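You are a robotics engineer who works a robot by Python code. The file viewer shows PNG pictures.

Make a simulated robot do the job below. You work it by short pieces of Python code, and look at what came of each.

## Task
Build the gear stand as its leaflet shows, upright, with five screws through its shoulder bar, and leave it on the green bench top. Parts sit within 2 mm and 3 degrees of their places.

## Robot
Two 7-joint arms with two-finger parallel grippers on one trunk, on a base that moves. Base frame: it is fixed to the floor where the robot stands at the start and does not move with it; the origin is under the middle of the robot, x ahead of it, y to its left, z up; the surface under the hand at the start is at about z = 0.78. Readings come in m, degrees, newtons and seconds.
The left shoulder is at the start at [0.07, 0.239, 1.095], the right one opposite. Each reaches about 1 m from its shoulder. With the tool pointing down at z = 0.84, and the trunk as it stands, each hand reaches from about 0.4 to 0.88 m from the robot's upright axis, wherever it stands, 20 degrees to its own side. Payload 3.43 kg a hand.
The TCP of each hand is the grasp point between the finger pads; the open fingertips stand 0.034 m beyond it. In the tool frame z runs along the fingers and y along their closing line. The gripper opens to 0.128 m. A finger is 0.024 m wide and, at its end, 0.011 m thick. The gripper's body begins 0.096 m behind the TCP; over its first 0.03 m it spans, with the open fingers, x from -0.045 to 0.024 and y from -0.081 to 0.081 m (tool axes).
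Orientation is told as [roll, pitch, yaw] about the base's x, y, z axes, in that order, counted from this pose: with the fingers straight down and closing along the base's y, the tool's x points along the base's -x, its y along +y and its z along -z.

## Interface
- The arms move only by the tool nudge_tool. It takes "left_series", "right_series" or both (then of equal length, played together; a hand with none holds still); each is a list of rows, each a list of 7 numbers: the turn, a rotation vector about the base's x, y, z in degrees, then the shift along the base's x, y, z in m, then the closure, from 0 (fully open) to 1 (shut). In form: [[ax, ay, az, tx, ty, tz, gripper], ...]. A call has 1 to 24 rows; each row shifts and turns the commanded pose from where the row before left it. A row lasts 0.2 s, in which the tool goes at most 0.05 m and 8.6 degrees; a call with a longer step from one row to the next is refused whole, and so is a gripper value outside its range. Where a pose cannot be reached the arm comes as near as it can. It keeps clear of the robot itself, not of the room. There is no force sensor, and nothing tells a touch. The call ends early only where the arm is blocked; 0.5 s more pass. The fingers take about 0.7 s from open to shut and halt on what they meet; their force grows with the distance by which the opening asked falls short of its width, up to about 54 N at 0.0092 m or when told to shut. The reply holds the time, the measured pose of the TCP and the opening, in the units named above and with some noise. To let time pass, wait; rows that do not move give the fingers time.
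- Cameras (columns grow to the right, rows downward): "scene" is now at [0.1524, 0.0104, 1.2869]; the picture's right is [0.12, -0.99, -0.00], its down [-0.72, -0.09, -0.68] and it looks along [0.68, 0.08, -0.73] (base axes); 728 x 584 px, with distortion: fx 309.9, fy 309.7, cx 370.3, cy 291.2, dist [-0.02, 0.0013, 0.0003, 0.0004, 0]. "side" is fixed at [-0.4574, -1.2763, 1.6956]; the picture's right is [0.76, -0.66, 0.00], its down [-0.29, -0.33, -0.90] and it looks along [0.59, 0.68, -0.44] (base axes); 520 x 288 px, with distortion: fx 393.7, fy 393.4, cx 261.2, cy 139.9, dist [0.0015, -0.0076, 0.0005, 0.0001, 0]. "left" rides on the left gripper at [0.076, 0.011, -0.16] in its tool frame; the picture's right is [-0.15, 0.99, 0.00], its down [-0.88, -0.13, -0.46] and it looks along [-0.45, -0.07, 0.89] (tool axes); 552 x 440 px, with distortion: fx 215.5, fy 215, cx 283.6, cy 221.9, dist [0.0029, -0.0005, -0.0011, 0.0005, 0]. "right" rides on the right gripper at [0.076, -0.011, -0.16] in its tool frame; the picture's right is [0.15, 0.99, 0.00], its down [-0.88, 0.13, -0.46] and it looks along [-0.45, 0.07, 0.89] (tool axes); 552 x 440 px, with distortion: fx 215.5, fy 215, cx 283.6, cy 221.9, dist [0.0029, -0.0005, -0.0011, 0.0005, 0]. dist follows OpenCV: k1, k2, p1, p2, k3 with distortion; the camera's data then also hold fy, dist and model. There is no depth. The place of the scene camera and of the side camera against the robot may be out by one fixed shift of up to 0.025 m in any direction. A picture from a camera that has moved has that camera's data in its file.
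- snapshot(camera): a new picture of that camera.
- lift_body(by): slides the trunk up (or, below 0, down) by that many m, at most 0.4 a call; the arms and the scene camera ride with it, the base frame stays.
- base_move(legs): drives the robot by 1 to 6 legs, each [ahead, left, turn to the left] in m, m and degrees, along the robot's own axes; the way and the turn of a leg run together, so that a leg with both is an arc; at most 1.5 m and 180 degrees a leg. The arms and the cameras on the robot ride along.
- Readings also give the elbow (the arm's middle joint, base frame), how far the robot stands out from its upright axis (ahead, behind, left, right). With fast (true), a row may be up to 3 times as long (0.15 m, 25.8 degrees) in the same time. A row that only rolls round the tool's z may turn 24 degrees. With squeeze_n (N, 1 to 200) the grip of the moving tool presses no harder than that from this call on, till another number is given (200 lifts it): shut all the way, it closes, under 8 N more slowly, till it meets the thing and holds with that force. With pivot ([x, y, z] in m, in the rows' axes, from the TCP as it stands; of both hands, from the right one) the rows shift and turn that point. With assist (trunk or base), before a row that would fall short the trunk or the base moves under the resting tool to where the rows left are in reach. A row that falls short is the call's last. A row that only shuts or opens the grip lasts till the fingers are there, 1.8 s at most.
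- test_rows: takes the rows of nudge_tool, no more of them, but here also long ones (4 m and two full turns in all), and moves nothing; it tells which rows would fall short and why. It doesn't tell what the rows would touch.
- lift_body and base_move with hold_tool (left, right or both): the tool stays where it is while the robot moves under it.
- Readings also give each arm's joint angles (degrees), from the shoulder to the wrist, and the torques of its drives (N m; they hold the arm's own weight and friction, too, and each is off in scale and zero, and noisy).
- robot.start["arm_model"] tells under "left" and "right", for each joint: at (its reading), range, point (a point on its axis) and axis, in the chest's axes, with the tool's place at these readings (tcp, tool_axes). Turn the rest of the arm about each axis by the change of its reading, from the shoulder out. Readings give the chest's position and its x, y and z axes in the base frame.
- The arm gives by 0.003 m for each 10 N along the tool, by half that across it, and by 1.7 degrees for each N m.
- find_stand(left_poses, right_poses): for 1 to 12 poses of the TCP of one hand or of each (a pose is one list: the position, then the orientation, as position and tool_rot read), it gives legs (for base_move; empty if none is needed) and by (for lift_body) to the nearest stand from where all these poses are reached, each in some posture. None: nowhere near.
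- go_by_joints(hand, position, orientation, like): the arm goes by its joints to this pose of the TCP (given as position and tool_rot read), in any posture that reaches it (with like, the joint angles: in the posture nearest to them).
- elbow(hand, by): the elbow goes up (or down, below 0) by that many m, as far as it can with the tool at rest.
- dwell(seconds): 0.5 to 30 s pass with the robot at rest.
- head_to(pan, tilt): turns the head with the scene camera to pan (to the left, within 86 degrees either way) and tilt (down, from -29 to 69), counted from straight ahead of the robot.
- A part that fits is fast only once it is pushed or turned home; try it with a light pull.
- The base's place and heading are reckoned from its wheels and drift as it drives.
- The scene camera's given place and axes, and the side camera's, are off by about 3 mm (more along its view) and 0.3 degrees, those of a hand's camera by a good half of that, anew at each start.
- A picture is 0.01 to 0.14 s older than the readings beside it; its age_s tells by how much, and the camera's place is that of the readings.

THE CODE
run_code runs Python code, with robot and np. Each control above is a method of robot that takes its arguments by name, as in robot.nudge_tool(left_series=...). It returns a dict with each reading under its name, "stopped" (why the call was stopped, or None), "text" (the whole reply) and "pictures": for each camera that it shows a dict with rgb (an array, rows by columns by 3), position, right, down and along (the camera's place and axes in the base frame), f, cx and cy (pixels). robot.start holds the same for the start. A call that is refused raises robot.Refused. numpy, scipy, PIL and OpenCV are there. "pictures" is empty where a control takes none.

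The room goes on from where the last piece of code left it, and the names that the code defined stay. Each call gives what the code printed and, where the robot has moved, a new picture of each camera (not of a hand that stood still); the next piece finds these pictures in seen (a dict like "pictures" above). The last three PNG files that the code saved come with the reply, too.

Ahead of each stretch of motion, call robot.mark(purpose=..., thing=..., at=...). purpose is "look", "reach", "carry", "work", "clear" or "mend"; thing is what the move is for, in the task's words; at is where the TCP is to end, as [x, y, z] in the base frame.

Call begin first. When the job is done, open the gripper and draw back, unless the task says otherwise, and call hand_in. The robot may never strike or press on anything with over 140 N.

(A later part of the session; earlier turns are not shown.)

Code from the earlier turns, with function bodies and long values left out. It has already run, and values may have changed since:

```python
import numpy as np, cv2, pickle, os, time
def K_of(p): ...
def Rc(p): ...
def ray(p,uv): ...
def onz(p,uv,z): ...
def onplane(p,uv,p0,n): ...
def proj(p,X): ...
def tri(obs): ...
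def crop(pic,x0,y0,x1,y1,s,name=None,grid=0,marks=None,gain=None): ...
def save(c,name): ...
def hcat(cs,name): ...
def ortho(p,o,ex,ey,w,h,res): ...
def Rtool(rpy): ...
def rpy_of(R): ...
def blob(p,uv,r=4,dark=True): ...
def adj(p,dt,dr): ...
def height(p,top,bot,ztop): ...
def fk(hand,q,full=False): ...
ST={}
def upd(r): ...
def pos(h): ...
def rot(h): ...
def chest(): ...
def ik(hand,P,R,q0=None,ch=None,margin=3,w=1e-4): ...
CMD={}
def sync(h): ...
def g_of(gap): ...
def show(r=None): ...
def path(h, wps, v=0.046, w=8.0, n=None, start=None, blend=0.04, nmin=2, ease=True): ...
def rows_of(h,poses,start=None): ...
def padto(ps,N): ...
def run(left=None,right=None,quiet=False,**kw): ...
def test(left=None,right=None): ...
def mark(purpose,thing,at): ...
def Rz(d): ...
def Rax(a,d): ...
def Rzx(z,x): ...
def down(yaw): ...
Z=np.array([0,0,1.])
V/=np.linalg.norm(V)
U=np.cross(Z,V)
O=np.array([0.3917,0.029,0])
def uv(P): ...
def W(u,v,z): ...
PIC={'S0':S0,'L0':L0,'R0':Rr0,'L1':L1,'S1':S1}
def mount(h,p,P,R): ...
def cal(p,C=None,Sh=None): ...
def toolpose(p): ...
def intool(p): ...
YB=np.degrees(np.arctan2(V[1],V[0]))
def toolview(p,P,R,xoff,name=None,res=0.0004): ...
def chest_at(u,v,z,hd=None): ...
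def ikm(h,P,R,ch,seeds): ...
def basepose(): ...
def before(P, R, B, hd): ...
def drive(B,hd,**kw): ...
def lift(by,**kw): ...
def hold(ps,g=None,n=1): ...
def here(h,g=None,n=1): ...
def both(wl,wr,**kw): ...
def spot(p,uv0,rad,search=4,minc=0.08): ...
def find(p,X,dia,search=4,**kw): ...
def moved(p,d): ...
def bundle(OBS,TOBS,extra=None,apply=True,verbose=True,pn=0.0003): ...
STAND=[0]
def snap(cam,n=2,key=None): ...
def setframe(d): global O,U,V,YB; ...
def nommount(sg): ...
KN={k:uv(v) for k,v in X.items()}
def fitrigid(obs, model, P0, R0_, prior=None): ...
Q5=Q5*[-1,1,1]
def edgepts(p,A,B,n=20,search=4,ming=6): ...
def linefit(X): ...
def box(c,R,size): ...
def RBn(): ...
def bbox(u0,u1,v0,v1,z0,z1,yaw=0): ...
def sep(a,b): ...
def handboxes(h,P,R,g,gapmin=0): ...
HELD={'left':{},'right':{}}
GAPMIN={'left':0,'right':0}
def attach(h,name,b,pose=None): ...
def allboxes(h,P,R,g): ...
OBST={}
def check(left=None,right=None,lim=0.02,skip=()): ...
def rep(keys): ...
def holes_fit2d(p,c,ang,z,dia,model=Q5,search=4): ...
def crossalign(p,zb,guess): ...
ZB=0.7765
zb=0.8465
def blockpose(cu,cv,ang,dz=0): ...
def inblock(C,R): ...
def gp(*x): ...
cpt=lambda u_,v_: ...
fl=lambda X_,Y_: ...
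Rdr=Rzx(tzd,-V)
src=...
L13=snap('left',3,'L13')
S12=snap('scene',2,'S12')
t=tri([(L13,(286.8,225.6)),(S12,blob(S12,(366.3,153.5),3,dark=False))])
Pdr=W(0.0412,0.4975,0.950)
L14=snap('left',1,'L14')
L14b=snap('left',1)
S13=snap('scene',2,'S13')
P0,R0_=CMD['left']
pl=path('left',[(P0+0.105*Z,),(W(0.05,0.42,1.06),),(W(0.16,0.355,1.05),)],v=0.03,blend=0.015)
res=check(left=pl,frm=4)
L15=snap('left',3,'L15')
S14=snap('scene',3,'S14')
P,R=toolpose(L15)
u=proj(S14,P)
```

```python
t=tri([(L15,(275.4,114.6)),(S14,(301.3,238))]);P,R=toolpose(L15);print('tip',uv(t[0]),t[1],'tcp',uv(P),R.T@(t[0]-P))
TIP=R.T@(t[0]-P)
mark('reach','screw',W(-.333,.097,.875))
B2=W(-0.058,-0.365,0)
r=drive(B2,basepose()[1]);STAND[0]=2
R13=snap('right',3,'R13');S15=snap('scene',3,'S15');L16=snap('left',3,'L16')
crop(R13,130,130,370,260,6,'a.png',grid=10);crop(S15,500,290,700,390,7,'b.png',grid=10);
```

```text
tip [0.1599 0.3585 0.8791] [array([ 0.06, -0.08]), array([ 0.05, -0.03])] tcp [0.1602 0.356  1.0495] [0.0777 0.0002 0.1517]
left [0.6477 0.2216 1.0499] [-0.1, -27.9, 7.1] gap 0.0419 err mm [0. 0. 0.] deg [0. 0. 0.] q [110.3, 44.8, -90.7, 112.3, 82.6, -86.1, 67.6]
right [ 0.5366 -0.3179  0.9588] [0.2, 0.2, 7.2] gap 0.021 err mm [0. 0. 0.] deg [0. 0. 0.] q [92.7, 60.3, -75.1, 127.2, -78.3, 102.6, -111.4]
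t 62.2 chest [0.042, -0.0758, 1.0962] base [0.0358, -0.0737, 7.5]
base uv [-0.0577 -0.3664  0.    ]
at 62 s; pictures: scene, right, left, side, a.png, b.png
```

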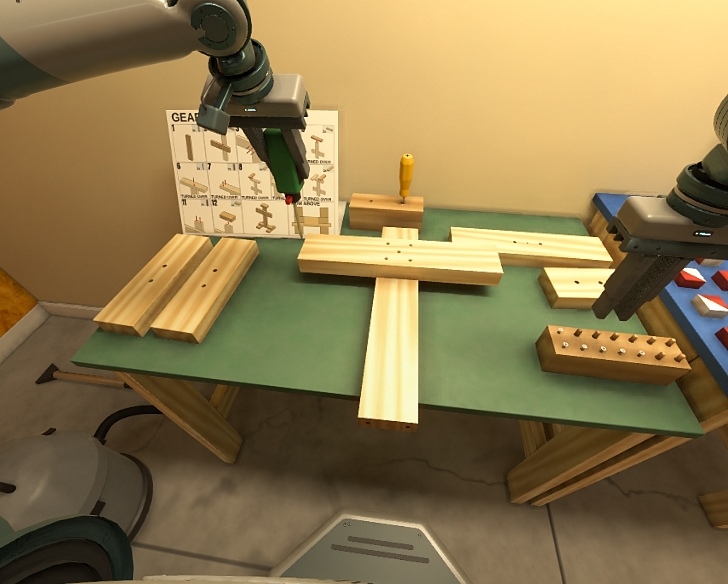

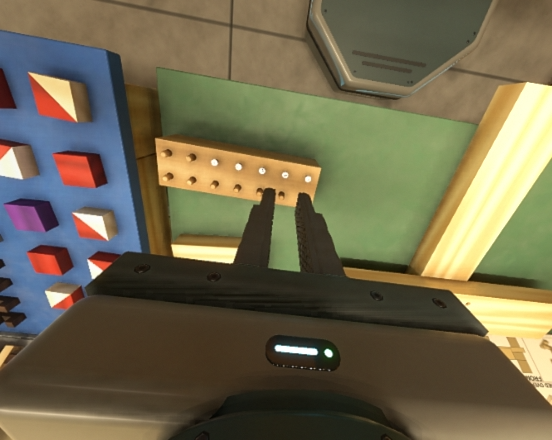

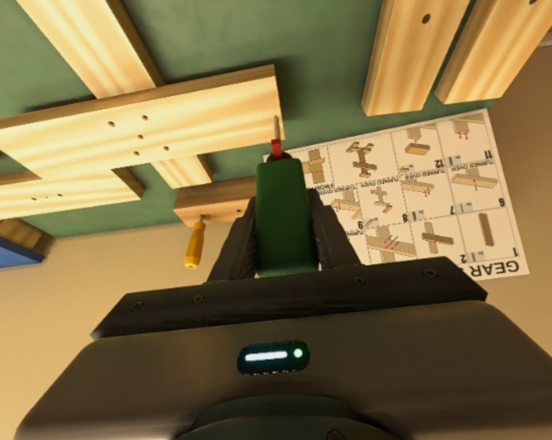

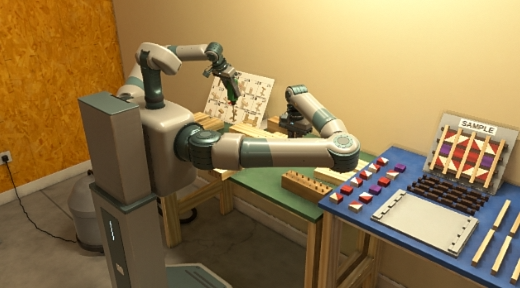

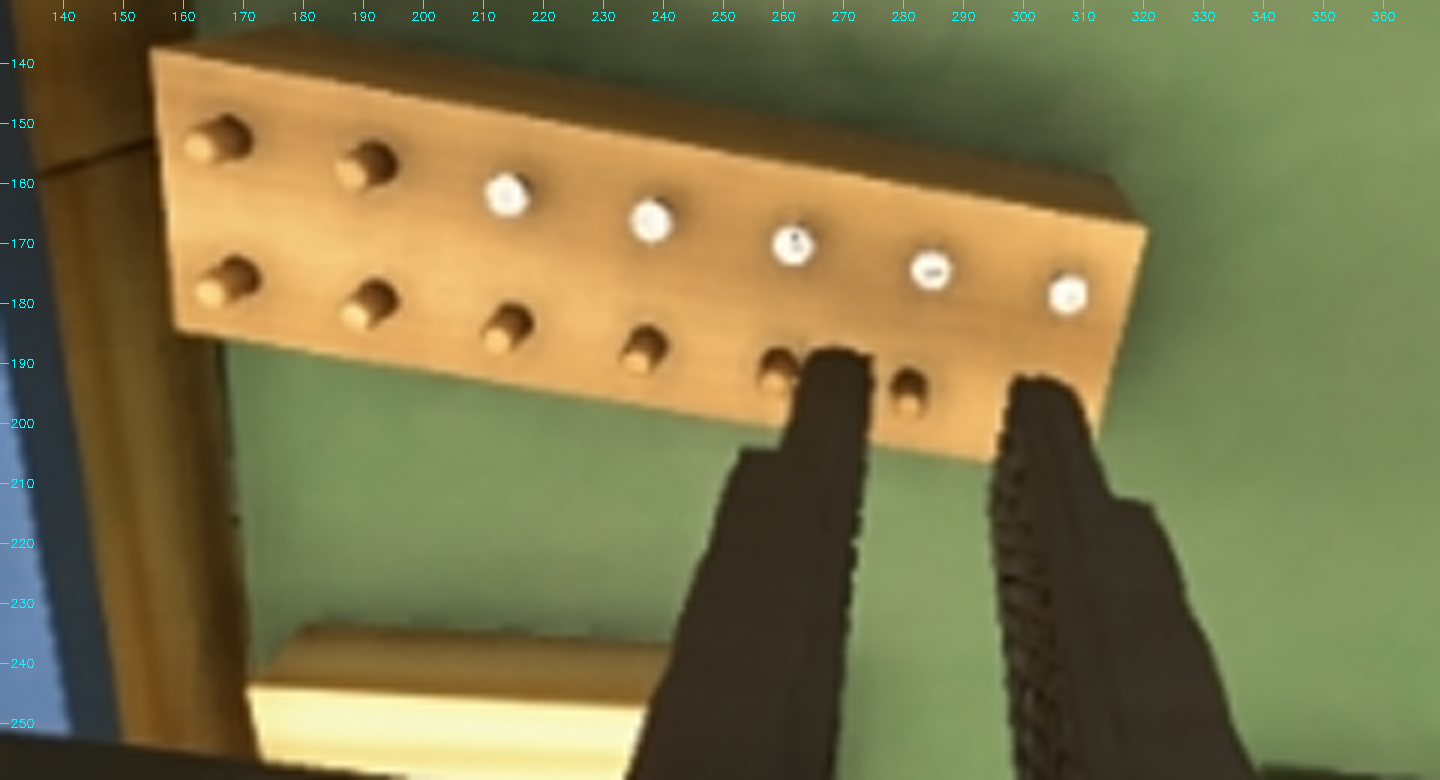

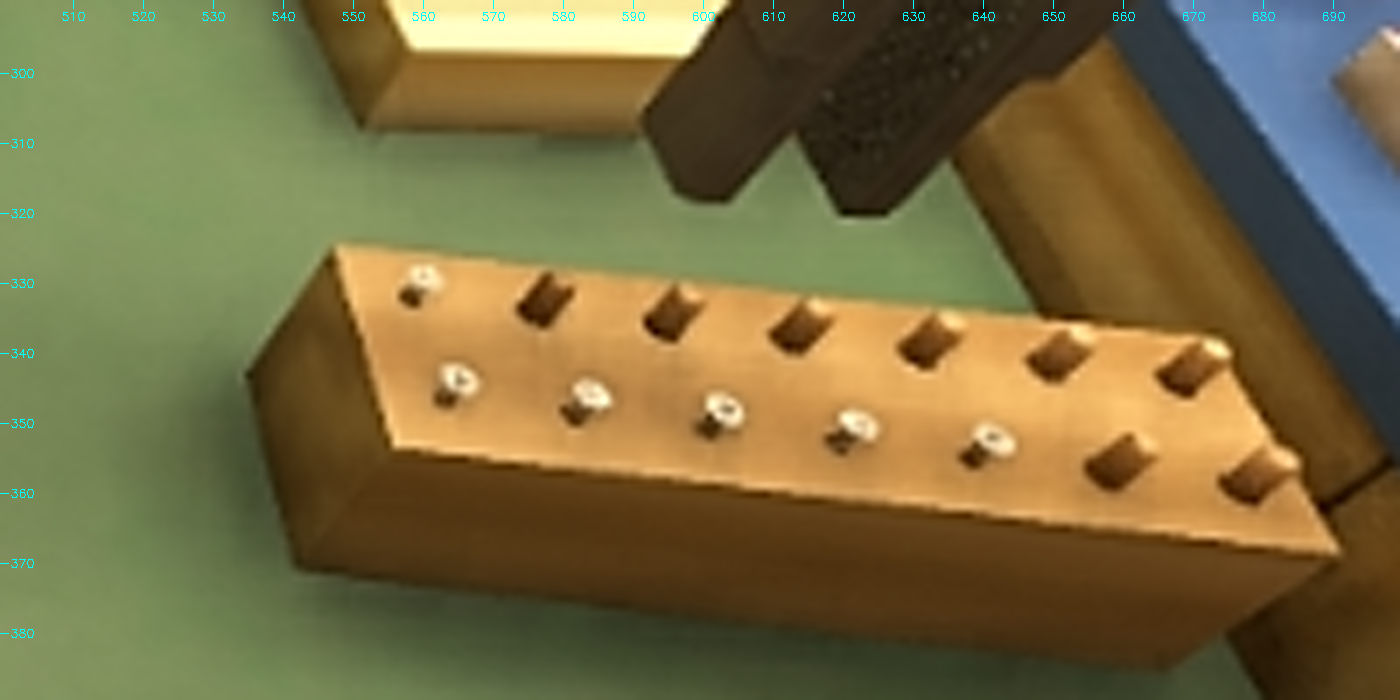

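```python
def relocate(pics,names,search=4):
    A=[];B=[]
    for p in pics:
        for n in names:
            k=KN[n];u=find(p,W(*k),.008,search)
            if u is not None: A.append(k[:2]);B.append(uv(onz(p,u,k[2]))[:2])
    return reframe(A,B)
def reframe(A,B,th=None):
    # A: known bench coordinates, B: the same points as measured in the present frame
    global O,U,V,YB
    A=np.array(A)*[-1,1];B=np.array(B)*[-1,1];a=A-A.mean(0);b=B-B.mean(0)
    if th is None: th=np.arctan2((a[:,0]*b[:,1]-a[:,1]*b[:,0]).sum(),(a*b).sum())
    R2_=Rz(np.degrees(th))[:2,:2];t=B.mean(0)-R2_@A.mean(0);e=B-(A@R2_.T+t)
    O=W(-t[0],t[1],0);U=Rz(np.degrees(th))@U;V=Rz(np.degrees(th))@V;YB=np.degrees(np.arctan2(V[1],V[0]))
    print('reframe du,dv',-t[0].round(4),t[1].round(4),'deg',np.degrees(th).round(2),'n',len(A),'rms',e.std().round(4))
S14=cal(PIC['S14']);L15=cal(PIC['L15'])
KN['foot1b']=uv(onz(S14,find(S14,W(.356,.180,.814),.008),.814));KN['foot2a']=uv(onz(S14,find(S14,W(.476,.228,.814),.008),.814));KN['foot2b']=uv(onz(S14,find(S14,W(.478,.180,.814),.008),.814))
print([KN[k] for k in('foot1a','foot1b','foot2a','foot2b')])
cb=holes_fit2d(L15,W(-.044,.291,.852),.7,.852,.008);print(cb,holes_fit2d(S14,W(-.044,.291,.852),.7,.852,.008))
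for i in range(5): KN['b%d'%i]=uv(W(-.0443,.2908,.852)+Rz(.7)@RBn()@Q5[i])
relocate([S15,L16],['foot1a','foot1b','foot2a','foot2b','cap2','base1','base2']+['b%d'%i for i in range(5)])
def head(p,u0,r=5):
    im=p['rgb'];x,y=int(round(u0[0])),int(round(u0[1]));w=im[y-r:y+r+1,x-r:x+r+1].astype(np.float32)
    b=cv2.resize(w[...,2],None,fx=8,fy=8,interpolation=cv2.INTER_CUBIC);t=(b.max()+np.percentile(b,25))/2
    cs,_=cv2.findContours((b>t).astype(np.uint8),cv2.RETR_EXTERNAL,cv2.CHAIN_APPROX_NONE)
    hull=cv2.convexHull(np.vstack(cs));M=cv2.moments(hull)
    return np.array([x-r+(M['m10']/M['m00']+.5)/8-.5,y-r+(M['m01']/M['m00']+.5)/8-.5]),np.sqrt(M['m00']/np.pi)/4
for a,b in zip([(307.5,178.6),(284.6,174.5),(261.5,170.3),(238,166),(214,162)],[(565.3,344),(583.7,346.2),(602.8,348),(622,350.3),(641.5,352.5)]):
    ha,d=head(R13,a);hb,_=head(S15,b,4);t=tri([(R13,ha),(S15,hb)]);print(uv(t[0]),t[1],'dia',d*((t[0]-R13['position'])@R13['along'])/215)
for a,b in[((320.7,167.3),(555.7,353.3)),((154.5,137.3),(691,368.3)),((163.3,153.5),(682.3,355.7)),((281,196.7),(579,329.7))]:
    t=tri([(R13,a),(S15,b)]);print(uv(t[0]),t[1])
```

```text
[array([0.3546, 0.2276, 0.814 ]), array([0.3573, 0.1797, 0.814 ]), array([0.4775, 0.229 , 0.814 ]), array([0.4799, 0.1809, 0.814 ])]
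(array([-0.0436,  0.293 ,  0.852 ]), np.float64(0.6913859915440451), 5, np.float64(0.9968923400021475)) (array([-0.0449,  0.2908,  0.852 ]), np.float64(0.8597529611634294), 5, np.float64(1.0030141468197695))
reframe du,dv -0.0004 0.0015 deg 0.04 n 20 rms 0.0012
[-0.3319  0.0918  0.8463] [array([-0.12, -0.32]), array([-0.16, -0.24])] dia 0.007531774383234176
[-0.3618  0.0909  0.8462] [array([-0.16, -0.4 ]), array([-0.23, -0.28])] dia 0.007614674234993522
[-0.3914  0.0902  0.8462] [array([-0.17, -0.36]), array([-0.23, -0.25])] dia 0.007700326253857997
[-0.4211  0.0895  0.8462] [array([-0.22, -0.4 ]), array([-0.29, -0.27])] dia 0.00774862036708095
[-0.451   0.0887  0.8463] [array([-0.28, -0.43]), array([-0.35, -0.28])] dia 0.007861128532742291
[-0.3166  0.0772  0.8371] [array([-0.05, -0.13]), array([-0.07, -0.1 ])]
[-0.5246  0.0719  0.8377] [array([-0.28, -0.27]), array([-0.31, -0.15])]
[-0.5102  0.0865  0.8498] [array([-0.54, -0.57]), array([-0.6 , -0.32])]
[-0.3619  0.1206  0.8496] [array([0.06, 0.17]), array([0.08, 0.12])]
at 62 s; pictures: none, as the robot has not moved
```

```python
SCR=[np.array([-0.3319-0.0298*i,0.0918-0.00078*i,0.8457]) for i in range(5)]
OBST['holder']=lambda:bbox(-.526,-.316,.074,.136,ZB,.8368,1.5)
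Rs=down(YB+1.5)
pr=path('right',[(W(*SCR[0])+(0.034+0.010)*Z,Rs,g_of(0.018))],v=0.025)
r=run(right=pr)
R14=snap('right',3,'R14');P,R=toolpose(R14)
h,d=head(R14,proj(R14,W(*SCR[0])),7);Hh=onz(R14,h,SCR[0][2]);print(uv(Hh),R.T@(Hh-P),d,uv(P))
t=tri([(R14,h),(R13,head(R13,(307.5,178.6))[0])]);print(uv(t[0]))
crop(R14,240,160,330,230,10,'a.png',grid=10,marks=[h,proj(R14,np.r_[P[:2],SCR[0][2]])]);
```

```text
left [0.6476 0.2214 1.0508] [-0.1, -27.9, 7.1] gap 0.0419 err mm [-0.1 -0.2  0.9] deg [0. 0. 0.] q [110.3, 44.8, -90.6, 112.3, 82.6, -86.1, 67.7]
right [ 0.5239 -0.2886  0.891 ] [0.2, -0.1, 8.3] gap 0.0188 err mm [-2.   1.2  1.3] deg [ 0.2 -0.1 -0.3] q [85.3, 57.6, -78.0, 131.4, -87.0, 97.5, -107.3]
t 64.4 chest [0.0415, -0.0757, 1.0963] base [0.0358, -0.0737, 7.5]
[-0.3324  0.0927  0.8457] [-0.0018 -0.0005  0.0428] 7.7093724816537215 [-0.3319  0.0907  0.8885]
[-0.3325  0.0909  0.8507]
at 64 s; pictures: scene, right, side, a.png
```

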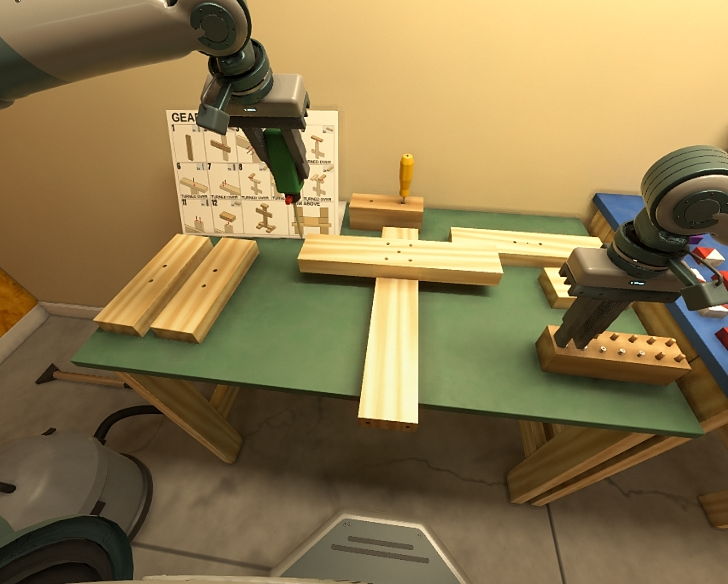

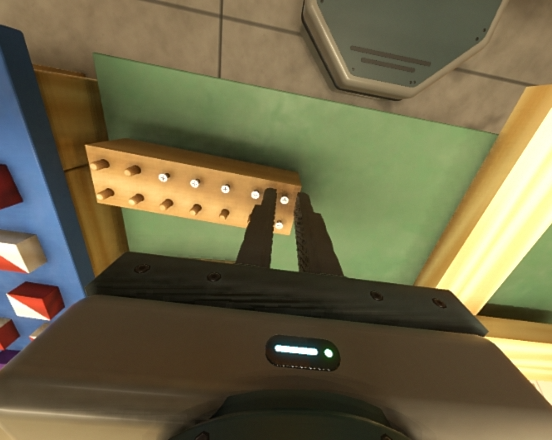

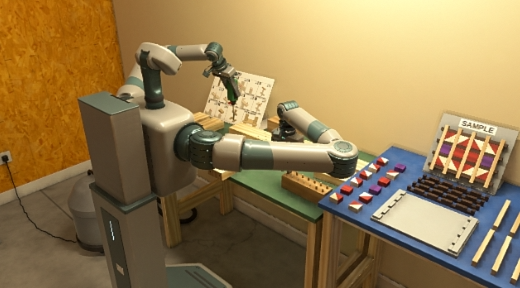

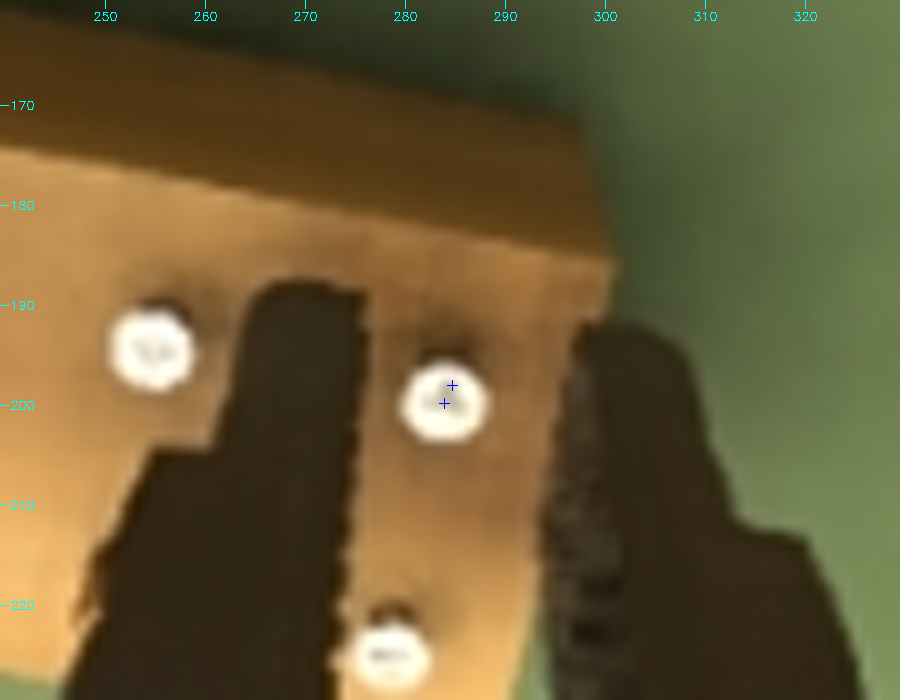

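```python
def rowdepth(p,pts,pitch):
    # pts: pixels of equally spaced things; gives the height at which their spacing is the pitch
    a=onz(p,pts,0.84);L=np.linalg.norm(a[-1]-a[0])/(len(pts)-1);h=p['position'][2]-0.84
    return p['position'][2]-h*pitch/L
for p in(R14,R13,cal(PIC['R11'])):
    try:
        hs=np.array([head(p,proj(p,W(*s_)),6)[0] for s_ in SCR]);z=rowdepth(p,hs,0.03);print(z,toolpose(p)[0][2]-z,uv(onz(p,hs,z))[[0,4]])
    except Exception as e: print(e)
```

```text
0.8425773161452152 0.04590370942010047 [[-0.3321  0.094   0.8426]
 [-0.4521  0.0908  0.8426]]
0.843905804084776 0.11425016136687449 [[-0.3313  0.0928  0.8439]
 [-0.4513  0.0898  0.8439]]
0.843023548991032 0.11527564471684526 [[-0.3312  0.0937  0.843 ]
 [-0.4512  0.0906  0.843 ]]
at 64 s; pictures: none, as the robot has not moved
```

```python
P0,R0_=CMD['right']
pr=path('right',[(P0+0.0027*V-0.0003*U-0.0175*Z,)],v=0.008)
r=run(right=hold(pr,1.0),squeeze_n=20)
R15=snap('right',2,'R15');P,R=toolpose(R15);print(uv(P))
crop(R15,240,160,330,230,10,'a.png',grid=10,gain=.7);
```

```text
left [0.6476 0.2213 1.0508] [-0.1, -27.9, 7.1] gap 0.0419 err mm [-0.1 -0.3  0.9] deg [0. 0. 0.] q [110.3, 44.8, -90.6, 112.4, 82.6, -86.1, 67.6]
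right [ 0.528  -0.2897  0.8734] [0.1, 0.0, 8.5] gap 0.0064 err mm [-0.6  0.1  1.2] deg [ 0.1  0.  -0.1] q [83.3, 57.7, -78.8, 131.0, -89.2, 96.4, -108.2]
t 66.6 chest [0.0415, -0.0757, 1.0963] base [0.0358, -0.0737, 7.5]
[-0.3314  0.0929  0.8722]
at 67 s; pictures: scene, right, side, a.png
```

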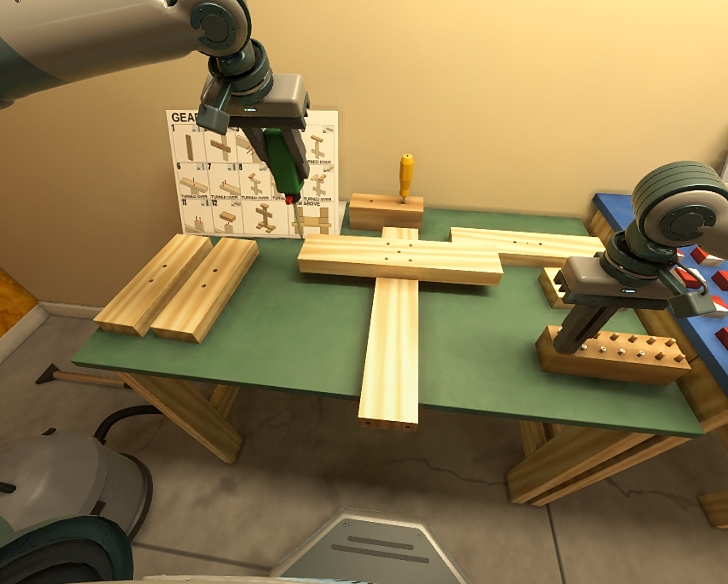

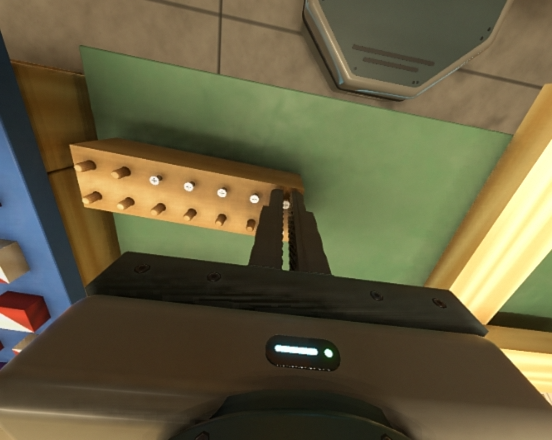

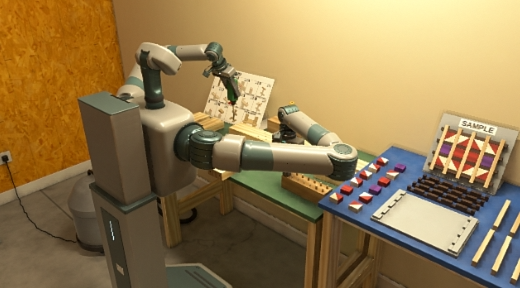

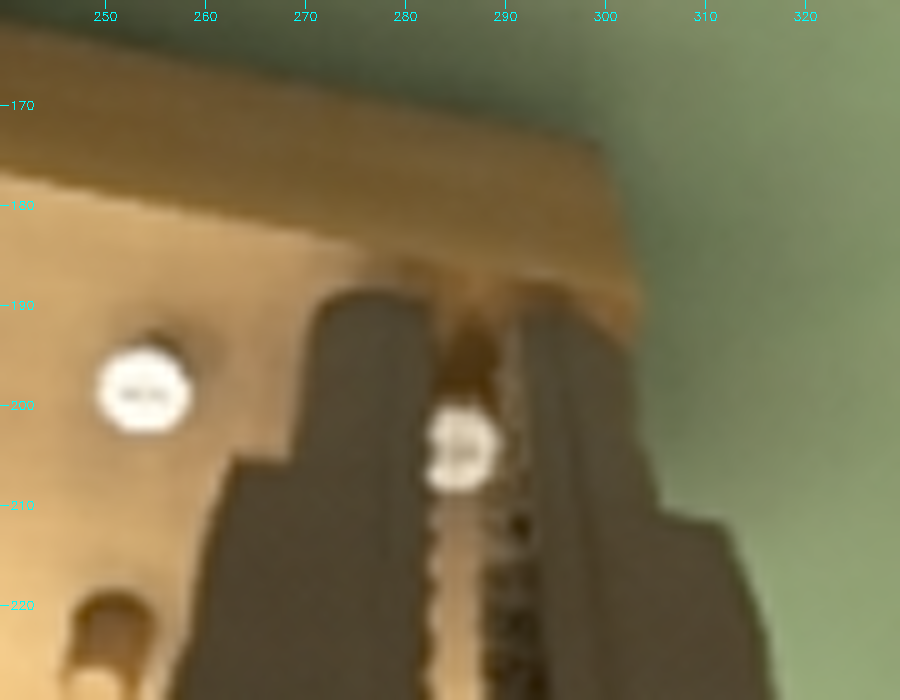

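```python
GAPMIN['right']=0.007
P0,R0_=CMD['right']
attach('right','screw',box(P0-0.062*Z,np.eye(3),[.004,.004,.068]))
HOLE={'FL':KN['b1'],'FR':KN['b4'],'C':KN['b2'],'NL':KN['b0'],'NR':KN['b3']};print(HOLE)
Pt=W(*HOLE['FL']);Pt[2]=0.957
pr=path('right',[(P0+0.085*Z,),(Pt+0.012*Z-0.03*U-0.01*V,),(Pt,)],v=0.04,blend=0.012)
res=check(right=pr,frm=4)
mark('carry','screw',Pt-0.04*Z)
r=run(right=pr)
def look3(n=3):
    return snap('right',n),snap('left',n),snap('scene',n)
def zoom(ps,X,r_mm=(35,35,45),name='a.png',marks=None,px=480,gain=None):
    cs=[]
    for p,rm in zip(ps,r_mm):
        u=proj(p,X);rr=max(8,int(rm*1e-3*p['f']/((X-p['position'])@p['along'])));s_=max(1,px//(2*rr))
        cs.append(crop(p,u[0]-rr,u[1]-rr,u[0]+rr,u[1]+rr,s_,grid=5 if rr<22 else 10,marks=None if marks is None else proj(p,marks),gain=gain))
    hcat(cs,name)
Rp_,Lp_,Sp_=look3()
zoom([Rp_,Lp_,Sp_],Pt-0.08*Z,(40,55,60))
```

```text
{'FL': array([-0.019 ,  0.3155,  0.852 ]), 'FR': array([-0.069 ,  0.3161,  0.852 ]), 'C': array([-0.0443,  0.2908,  0.852 ]), 'NL': array([-0.0196,  0.2655,  0.852 ]), 'NR': array([-0.0696,  0.2661,  0.852 ])}
rows 14 near: r.screw/shoulder 9@13
left [0.6468 0.223  1.0491] [-0.3, -27.9, 7.1] gap 0.0419 err mm [-0.9  1.4 -0.8] deg [-0.2 -0.  -0.1] q [110.2, 44.8, -90.7, 112.6, 82.4, -86.0, 67.9]
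right [0.708  0.0488 0.9581] [-0.1, -0.1, 8.4] gap 0.0064 err mm [-1.4  0.6  1.1] deg [-0.1 -0.1 -0.2] q [96.3, 5.0, -84.3, 68.0, -86.9, 98.0, -117.7]
t 70.6 chest [0.0419, -0.0734, 1.096] base [0.0358, -0.0737, 7.5]
at 71 s; pictures: scene, right, side, a.png
```

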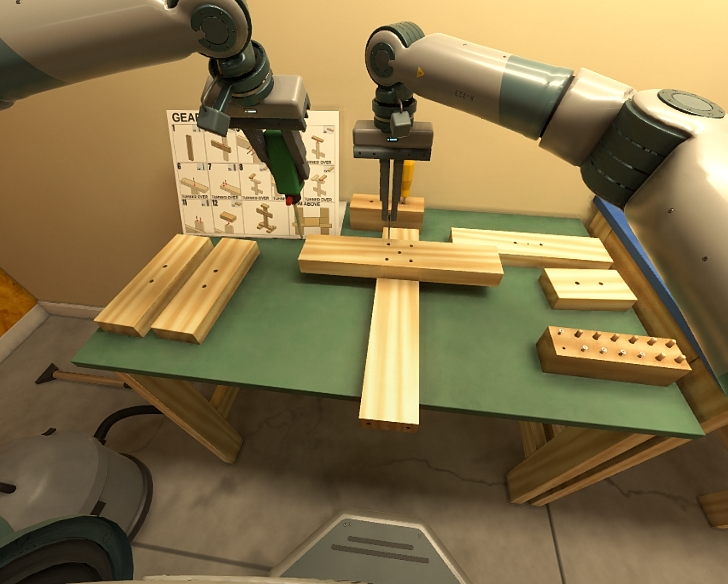

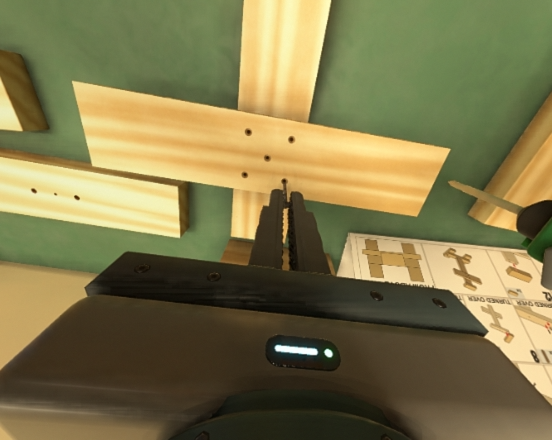

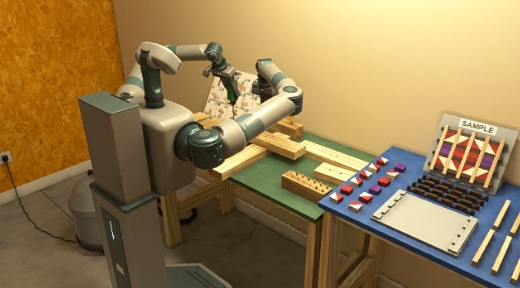

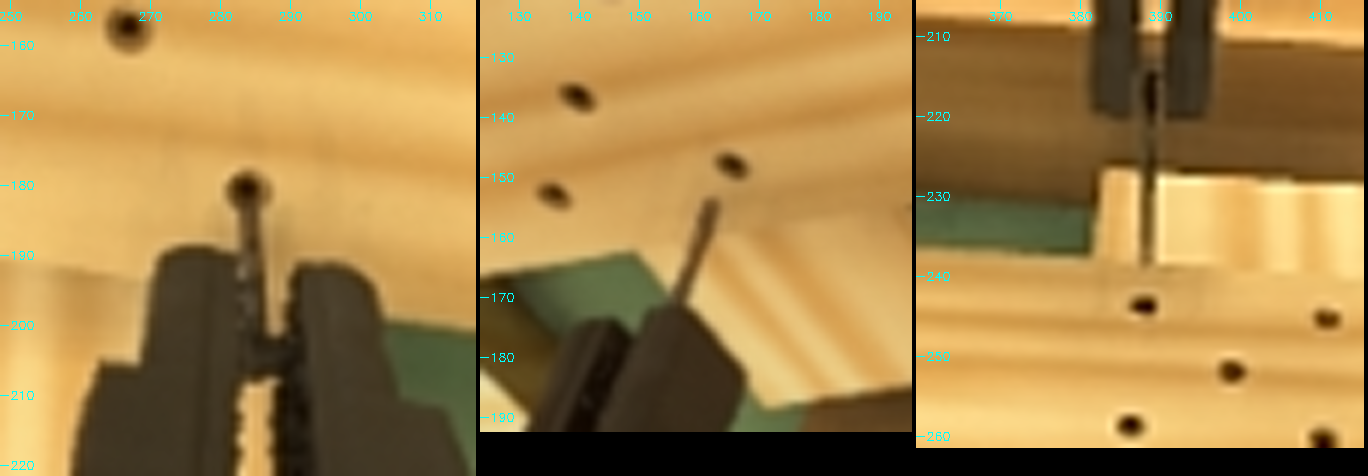

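```python
def pin(p,H,u):
    d=ray(p,u)[0];e=H-p['position'];q=dict(p);q['position']=p['position']+(e-d*(e@d));return q
def rel(H,obs):
    X_,e=tri([(pin(p,H,h),t) for p,h,t in obs]);d=X_-H
    print('tip-hole u,v,z mm',(np.array([d@U,d@V,d[2]])*1e3).round(1),e);return d
H=W(*HOLE['FL'])
d=rel(H,[(Lp_,find(Lp_,H,.008),(62.0,153.3)),(Sp_,find(Sp_,H,.008),(388.3,239.3)),(Rp_,(283.8,180.7),(284.1,183))])
P,R=toolpose(pin(Rp_,H,(283.8,180.7)));print('tip in tool',R.T@(H+d-P))
print(holes_fit2d(Rp_,W(*HOLE['C']),.7,.852,.008))
```

```text
tip-hole u,v,z mm [-13.3 -63.   96.5] [array([35.32,  2.52]), array([  6.2, -15.5]), array([ -3.96, -51.1 ])]
tip in tool [ 0.0613 -0.0129  0.0071]
(array([-0.0439,  0.2897,  0.852 ]), np.float64(0.09077811471907643), 5, np.float64(1.0002751227379785))
at 71 s; pictures: none, as the robot has not moved
```

```python
src=open('lib.py').read()
src=src.replace("cv2.line(c,(X,0),(X,8),(0,255,255),1); cv2.putText(c,str(x),(X-12,20),0,.4,(0,255,255),1)","cv2.line(c,(X,0),(X,8),(0,255,255),1); cv2.putText(c,str(x),(X-12,20),0,.4,(0,0,0),3); cv2.putText(c,str(x),(X-12,20),0,.4,(0,255,255),1)").replace("cv2.line(c,(0,Y),(8,Y),(0,255,255),1); cv2.putText(c,str(y)","cv2.line(c,(0,Y),(8,Y),(0,255,255),1); cv2.putText(c,str(y),(10,Y+4),0,.4,(0,0,0),3); cv2.putText(c,str(y)")
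open('lib.py','w').write(src);exec(src[src.index('def crop'):src.index('def save')])
print(find(Lp_,H,.008),find(Sp_,H,.008))
d=rel(H,[(Lp_,find(Lp_,H,.008),(162.0,153.3)),(Sp_,find(Sp_,H,.008),(388.3,239.3)),(Rp_,(283.8,180.7),(284.1,183))])
d=rel(H,[(Lp_,find(Lp_,H,.008),(162.0,153.3)),(Sp_,find(Sp_,H,.008),(388.3,239.3))])
P,R=toolpose(pin(Rp_,H,(283.8,180.7)));print('tip in tool',R.T@(H+d-P))
zoom([Rp_,Lp_,Sp_],H+0.008*Z,(16,22,25),marks=[H,H+d])
```

```text
[165.6044 148.2152] [388.0703 243.6444]
tip-hole u,v,z mm [-0.3 -1.8 14.2] [array([ 0.39, -0.3 ]), array([ 0.08, -0.34]), array([-0.32, -0.36])]
tip-hole u,v,z mm [-0.5 -2.1 14.3] [array([ 0.14, -0.42]), array([ 0.17, -0.26])]
tip in tool [ 0.0002 -0.0014  0.0894]
at 71 s; pictures: a.png
```

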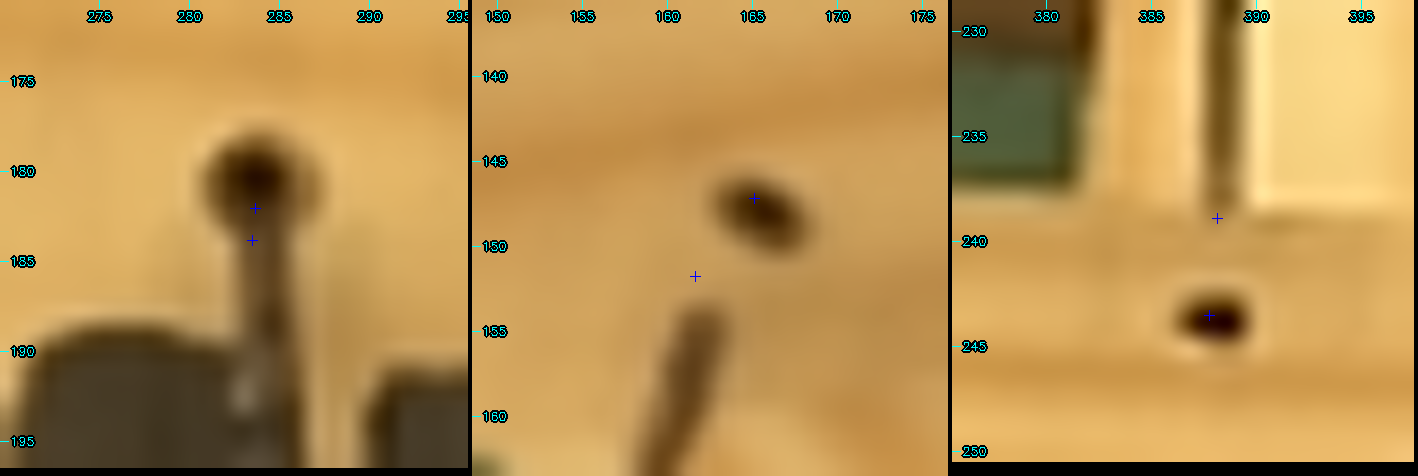

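```python
P0,R0_=CMD['right'];P1=P0+0.0005*U+0.0018*V
pr=path('right',[(P1-0.007*Z,),(P1-0.054*Z,)],v=0.009,blend=0.004)
r=run(right=pr)
Rp_,Lp_,Sp_=look3(2)
print(ST['right_joint torques'])
zoom([Rp_,Lp_,Sp_],H+0.015*Z,(40,55,60))
for p in(Lp_,Sp_): crossalign(p,0.852,(-0.0445,0.2908))
```

```text
left [0.6465 0.223  1.0493] [-0.2, -28.0, 7.2] gap 0.0419 err mm [-1.2  1.4 -0.6] deg [-0.1 -0.1  0.1] q [110.2, 44.8, -90.7, 112.6, 82.4, -86.0, 67.9]
right [0.7086 0.05   0.9056] [-0.1, -0.1, 8.4] gap 0.0064 err mm [-2.5  1.1  2.6] deg [-0.1 -0.1 -0.2] q [92.4, 5.5, -86.3, 69.1, -89.5, 94.4, -117.4]
t 72.4 chest [0.0418, -0.0746, 1.0973] base [0.0358, -0.0737, 7.5]
[29.65, -1.0, 6.78, 0.36, -0.25, 0.08, 0.06]
left bar (array([-0.0447,  0.2931,  0.852 ]), np.float64(-0.6597014753698224), 5, np.float64(1.000408950111417)) | post u -0.0454 w [-0.0894] ang [0.93 0.94] v 0.2934 0.0002 12
scene bar (array([-0.0448,  0.29  ,  0.852 ]), np.float64(0.0037856422446270158), 5, np.float64(1.0182772594593235)) | post u -0.0451 w [-0.0909] ang [1.53 0.9 ] v 0.2905 0.0006 12
at 72 s; pictures: scene, right, side, a.png
```

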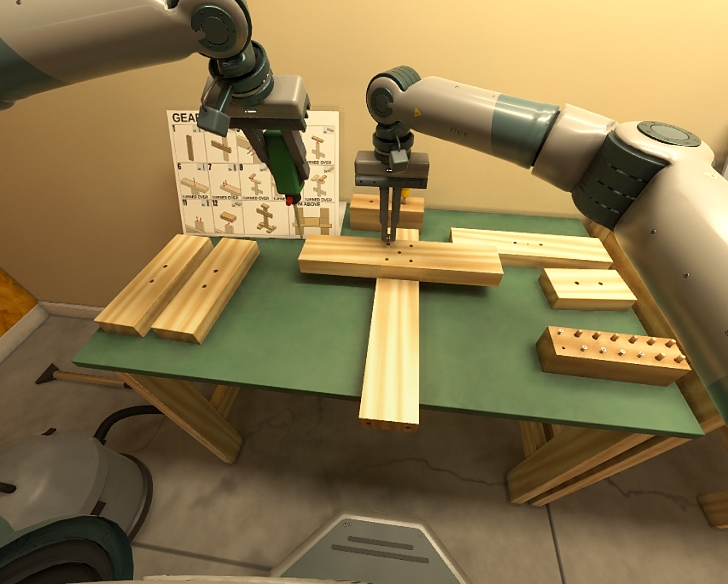

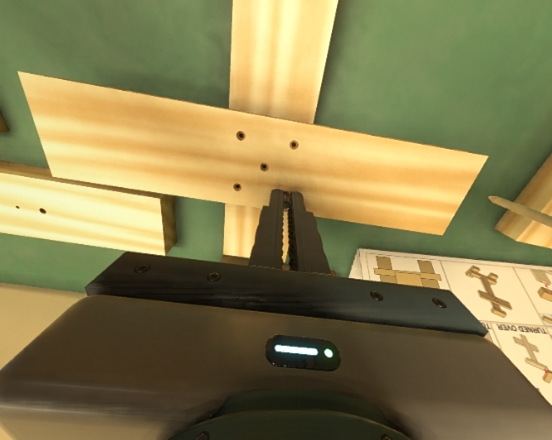

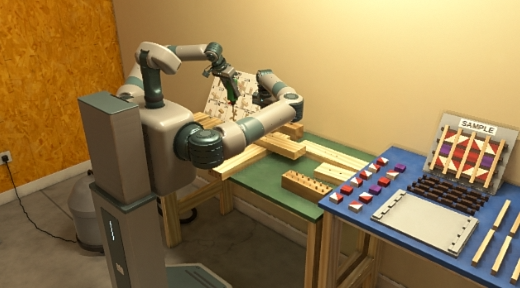

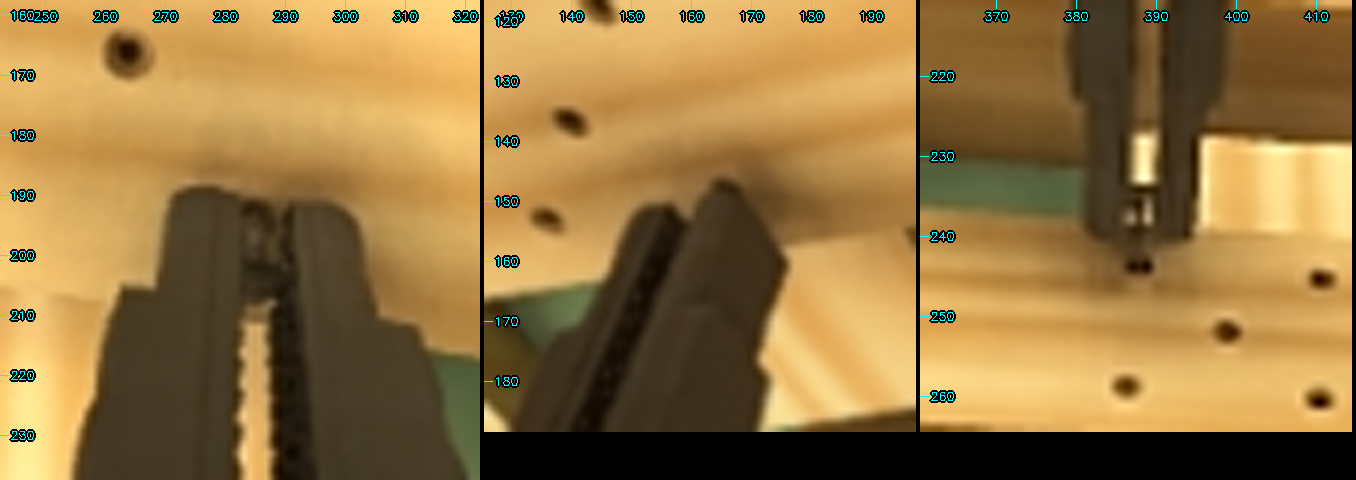

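```python
def release_and_pick(i,up=0.03):
    P0,R0_=CMD['right'];HELD['right']={};GAPMIN['right']=0;g=g_of(0.018)
    mark('clear','screw',P0+up*Z)
    run(right=here('right',g),quiet=True)
    Pq=W(*SCR[i])+0.044*Z+0.0022*V
    mark('reach','screw',Pq-0.017*Z)
    pr=path('right',[(P0+up*Z,),(Pq+0.025*Z+0.02*U+0.01*V,Rs),(Pq,)],blend=0.015)
    res=check(right=pr,frm=2,lim=0.008)
    r=run(right=pr,quiet=True)
    p=snap('right',2);P,R=toolpose(p)
    h,d=head(p,proj(p,W(*SCR[i])+0.002*V),6);Hh=onz(p,h,0.8435);e=Hh-P;print('head from tcp',(np.array([e@U,e@V,e[2]])*1e3).round(1),'dia px',round(d,1),'z',P[2].round(4),pos('right')[2])
    assert 6.5<d<9 and np.linalg.norm(e[:2])<0.005
    P0,R0_=CMD['right'];zt_=0.8725-(P[2]+pos('right')[2]-0.0015)/2
    pr=path('right',[(P0+e*[1,1,0]+zt_*Z,)],v=0.008)
    r=run(right=hold(pr,1.0),squeeze_n=20,quiet=True);print('gap',ST['right_finger_gap'],pos('right')[2])
    assert 0.0055<ST['right_finger_gap']<0.008
def carry_screw(name):
    GAPMIN['right']=0.007;P0,R0_=CMD['right']
    attach('right','screw',box(P0-0.059*Z,np.eye(3),[.004,.004,.062]))
    H=W(*HOLE[name])+0.001*V;Pt=H.copy();Pt[2]=0.953
    pr=path('right',[(P0+0.075*Z,),(Pt+0.028*Z-0.06*U-0.03*V,),(Pt+0.025*Z,),(Pt,)],v=0.042,blend=0.01)
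    res=check(right=pr,frm=4,lim=0.008)
    mark('carry','screw',Pt-0.05*Z)
    r=run(right=pr)
    ps=look3(3);zoom(ps,H+0.008*Z,(18,26,30));return ps,H
OBST['sFL']=box(W(*HOLE['FL'])+.011*Z,np.eye(3),[.008,.008,.023])
release_and_pick(1)
(Rp_,Lp_,Sp_),H=carry_screw('FR')
print([find(p,H,.008) for p in(Rp_,Lp_,Sp_)])
zoom([Rp_,Lp_,Sp_],W(*HOLE['FL'])+0.012*Z,(25,30,35),'b.png')
```

```text
rows 12 near: 
head from tcp [ -0.5   1.  -45.6] dia px 7.4 z 0.8891 0.8905
gap 0.0063 0.8723
rows 14 near: 
left [0.6475 0.2229 1.0502] [-0.4, -27.9, 7.2] gap 0.0419 err mm [-0.2  1.3  0.3] deg [-0.3 -0.  -0. ] q [110.8, 44.7, -90.4, 112.1, 83.2, -86.5, 67.5]
right [ 0.7164 -0.0014  0.9544] [-0.1, -0.2, 8.4] gap 0.0065 err mm [-0.8 -0.2  1.4] deg [-0.1 -0.2 -0.2] q [96.9, 11.4, -85.2, 73.3, -85.7, 97.7, -118.7]
t 83.1 chest [0.0419, -0.0734, 1.0904] base [0.0358, -0.0737, 7.5]
[array([284.5487, 181.8943]), array([135.9847, 153.3257]), array([411.0904, 242.2701])]
at 83 s; pictures: scene, right, side, a.png, b.png
```

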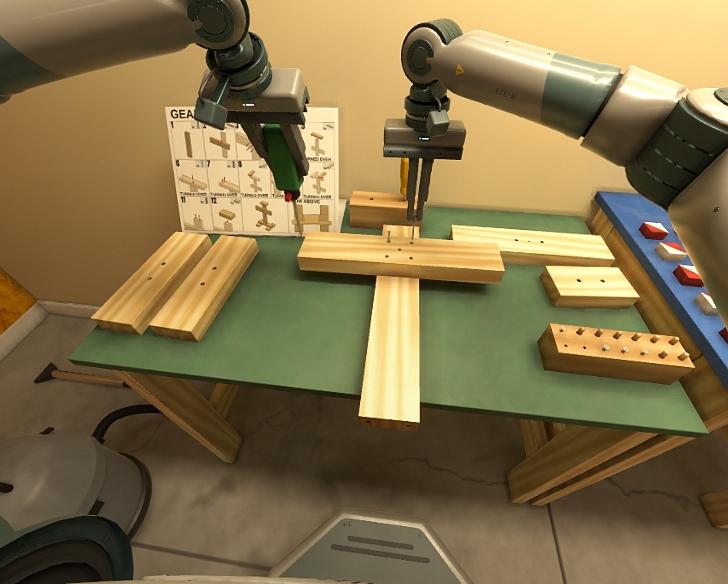

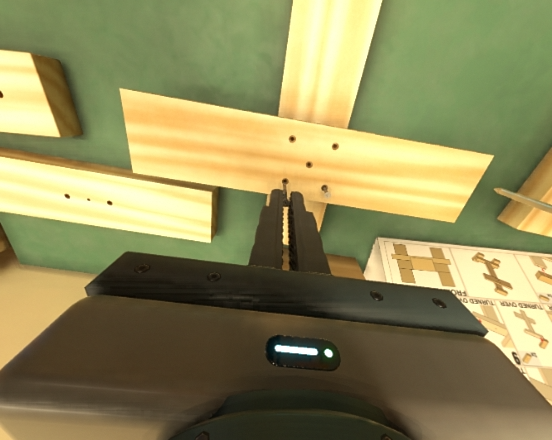

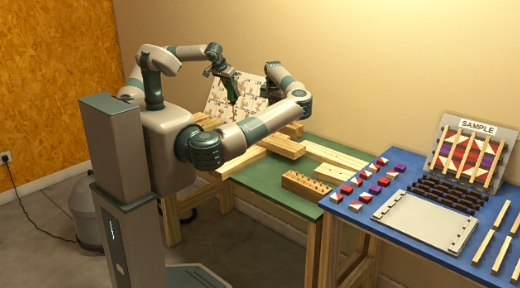

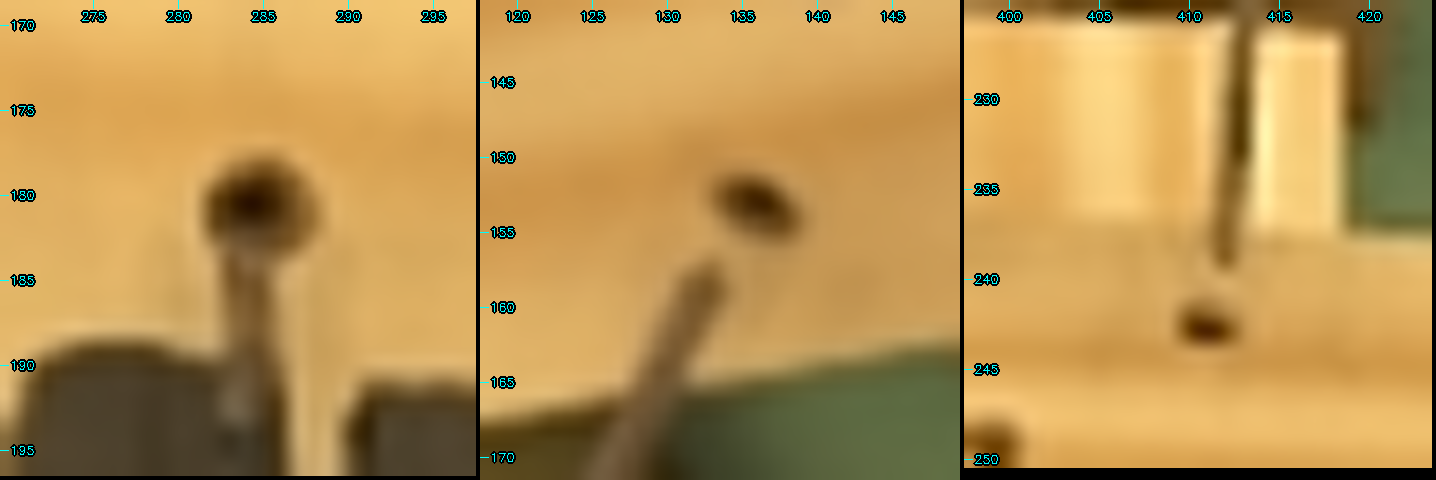

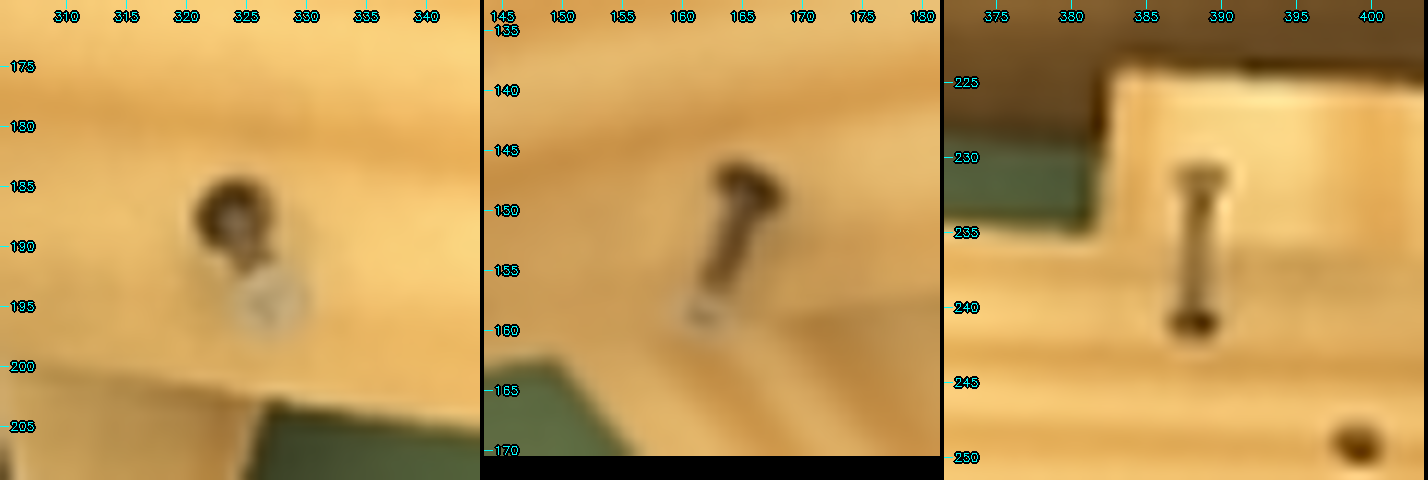

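```python
def insert_screw(d,name):
    assert np.linalg.norm(d[:2])<0.005 and 0.004<d[2]<0.02
    P0,R0_=CMD['right'];z0=pos('right')[2];P1=P0-d*[1,1,0];dz=d[2]+0.0392
    pr=path('right',[(P1-(d[2]-0.005)*Z,),(P1-dz*Z,)],v=0.010,blend=0.003)
    r=run(right=pr,quiet=True);print('went',round(z0-pos('right')[2],4),'of',round(dz,4),pos('right'))
    assert z0-pos('right')[2]>dz-0.004
    p=snap('right',1);h=proj(p,toolpose(p)[0]+toolpose(p)[1]@[0,0,.028]);save(crop(p,255,170,315,225,7),'b.png')
    OBST['s'+name]=box(W(*HOLE[name])+.011*Z,np.eye(3),[.008,.008,.024])
d=rel(H,[(Rp_,(284.8,180.9),(284.0,182.3)),(Lp_,(136,153.3),(133,156.5)),(Sp_,(411,242.7),(412,239.6))])
insert_screw(d,'FR')
release_and_pick(2)
(Rp_,Lp_,Sp_),H=carry_screw('C')
print([find(p,H,.008) for p in(Rp_,Lp_,Sp_)])
```

```text
tip-hole u,v,z mm [-1.2 -0.9  9. ] [array([-0.06, -0.04]), array([-0.01,  0.11]), array([-0.07,  0.05])]
went 0.0475 of 0.0482 [0.7167 0.0004 0.9069]
rows 12 near: 
head from tcp [ -0.1   0.9 -46.2] dia px 7.5 z 0.8897 0.8916
gap 0.0065 0.8733
rows 14 near: 
left [0.6479 0.2226 1.0492] [-0.3, -28.0, 7.2] gap 0.0419 err mm [ 0.2  1.  -0.7] deg [-0.2 -0.1  0. ] q [110.7, 44.7, -90.4, 112.2, 83.0, -86.4, 67.5]
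right [0.6875 0.021  0.9547] [-0.1, 0.1, 8.4] gap 0.0065 err mm [-1.5  0.8  1.7] deg [-0.1  0.1 -0.2] q [97.3, 10.1, -85.5, 76.9, -84.5, 97.2, -113.6]
t 95.0 chest [0.0415, -0.0747, 1.0908] base [0.0358, -0.0737, 7.5]
[array([284.1319, 182.1832]), array([139.9179, 136.8453]), array([399.4384, 249.6083])]
at 95 s; pictures: scene, right, side, b.png, a.png
```

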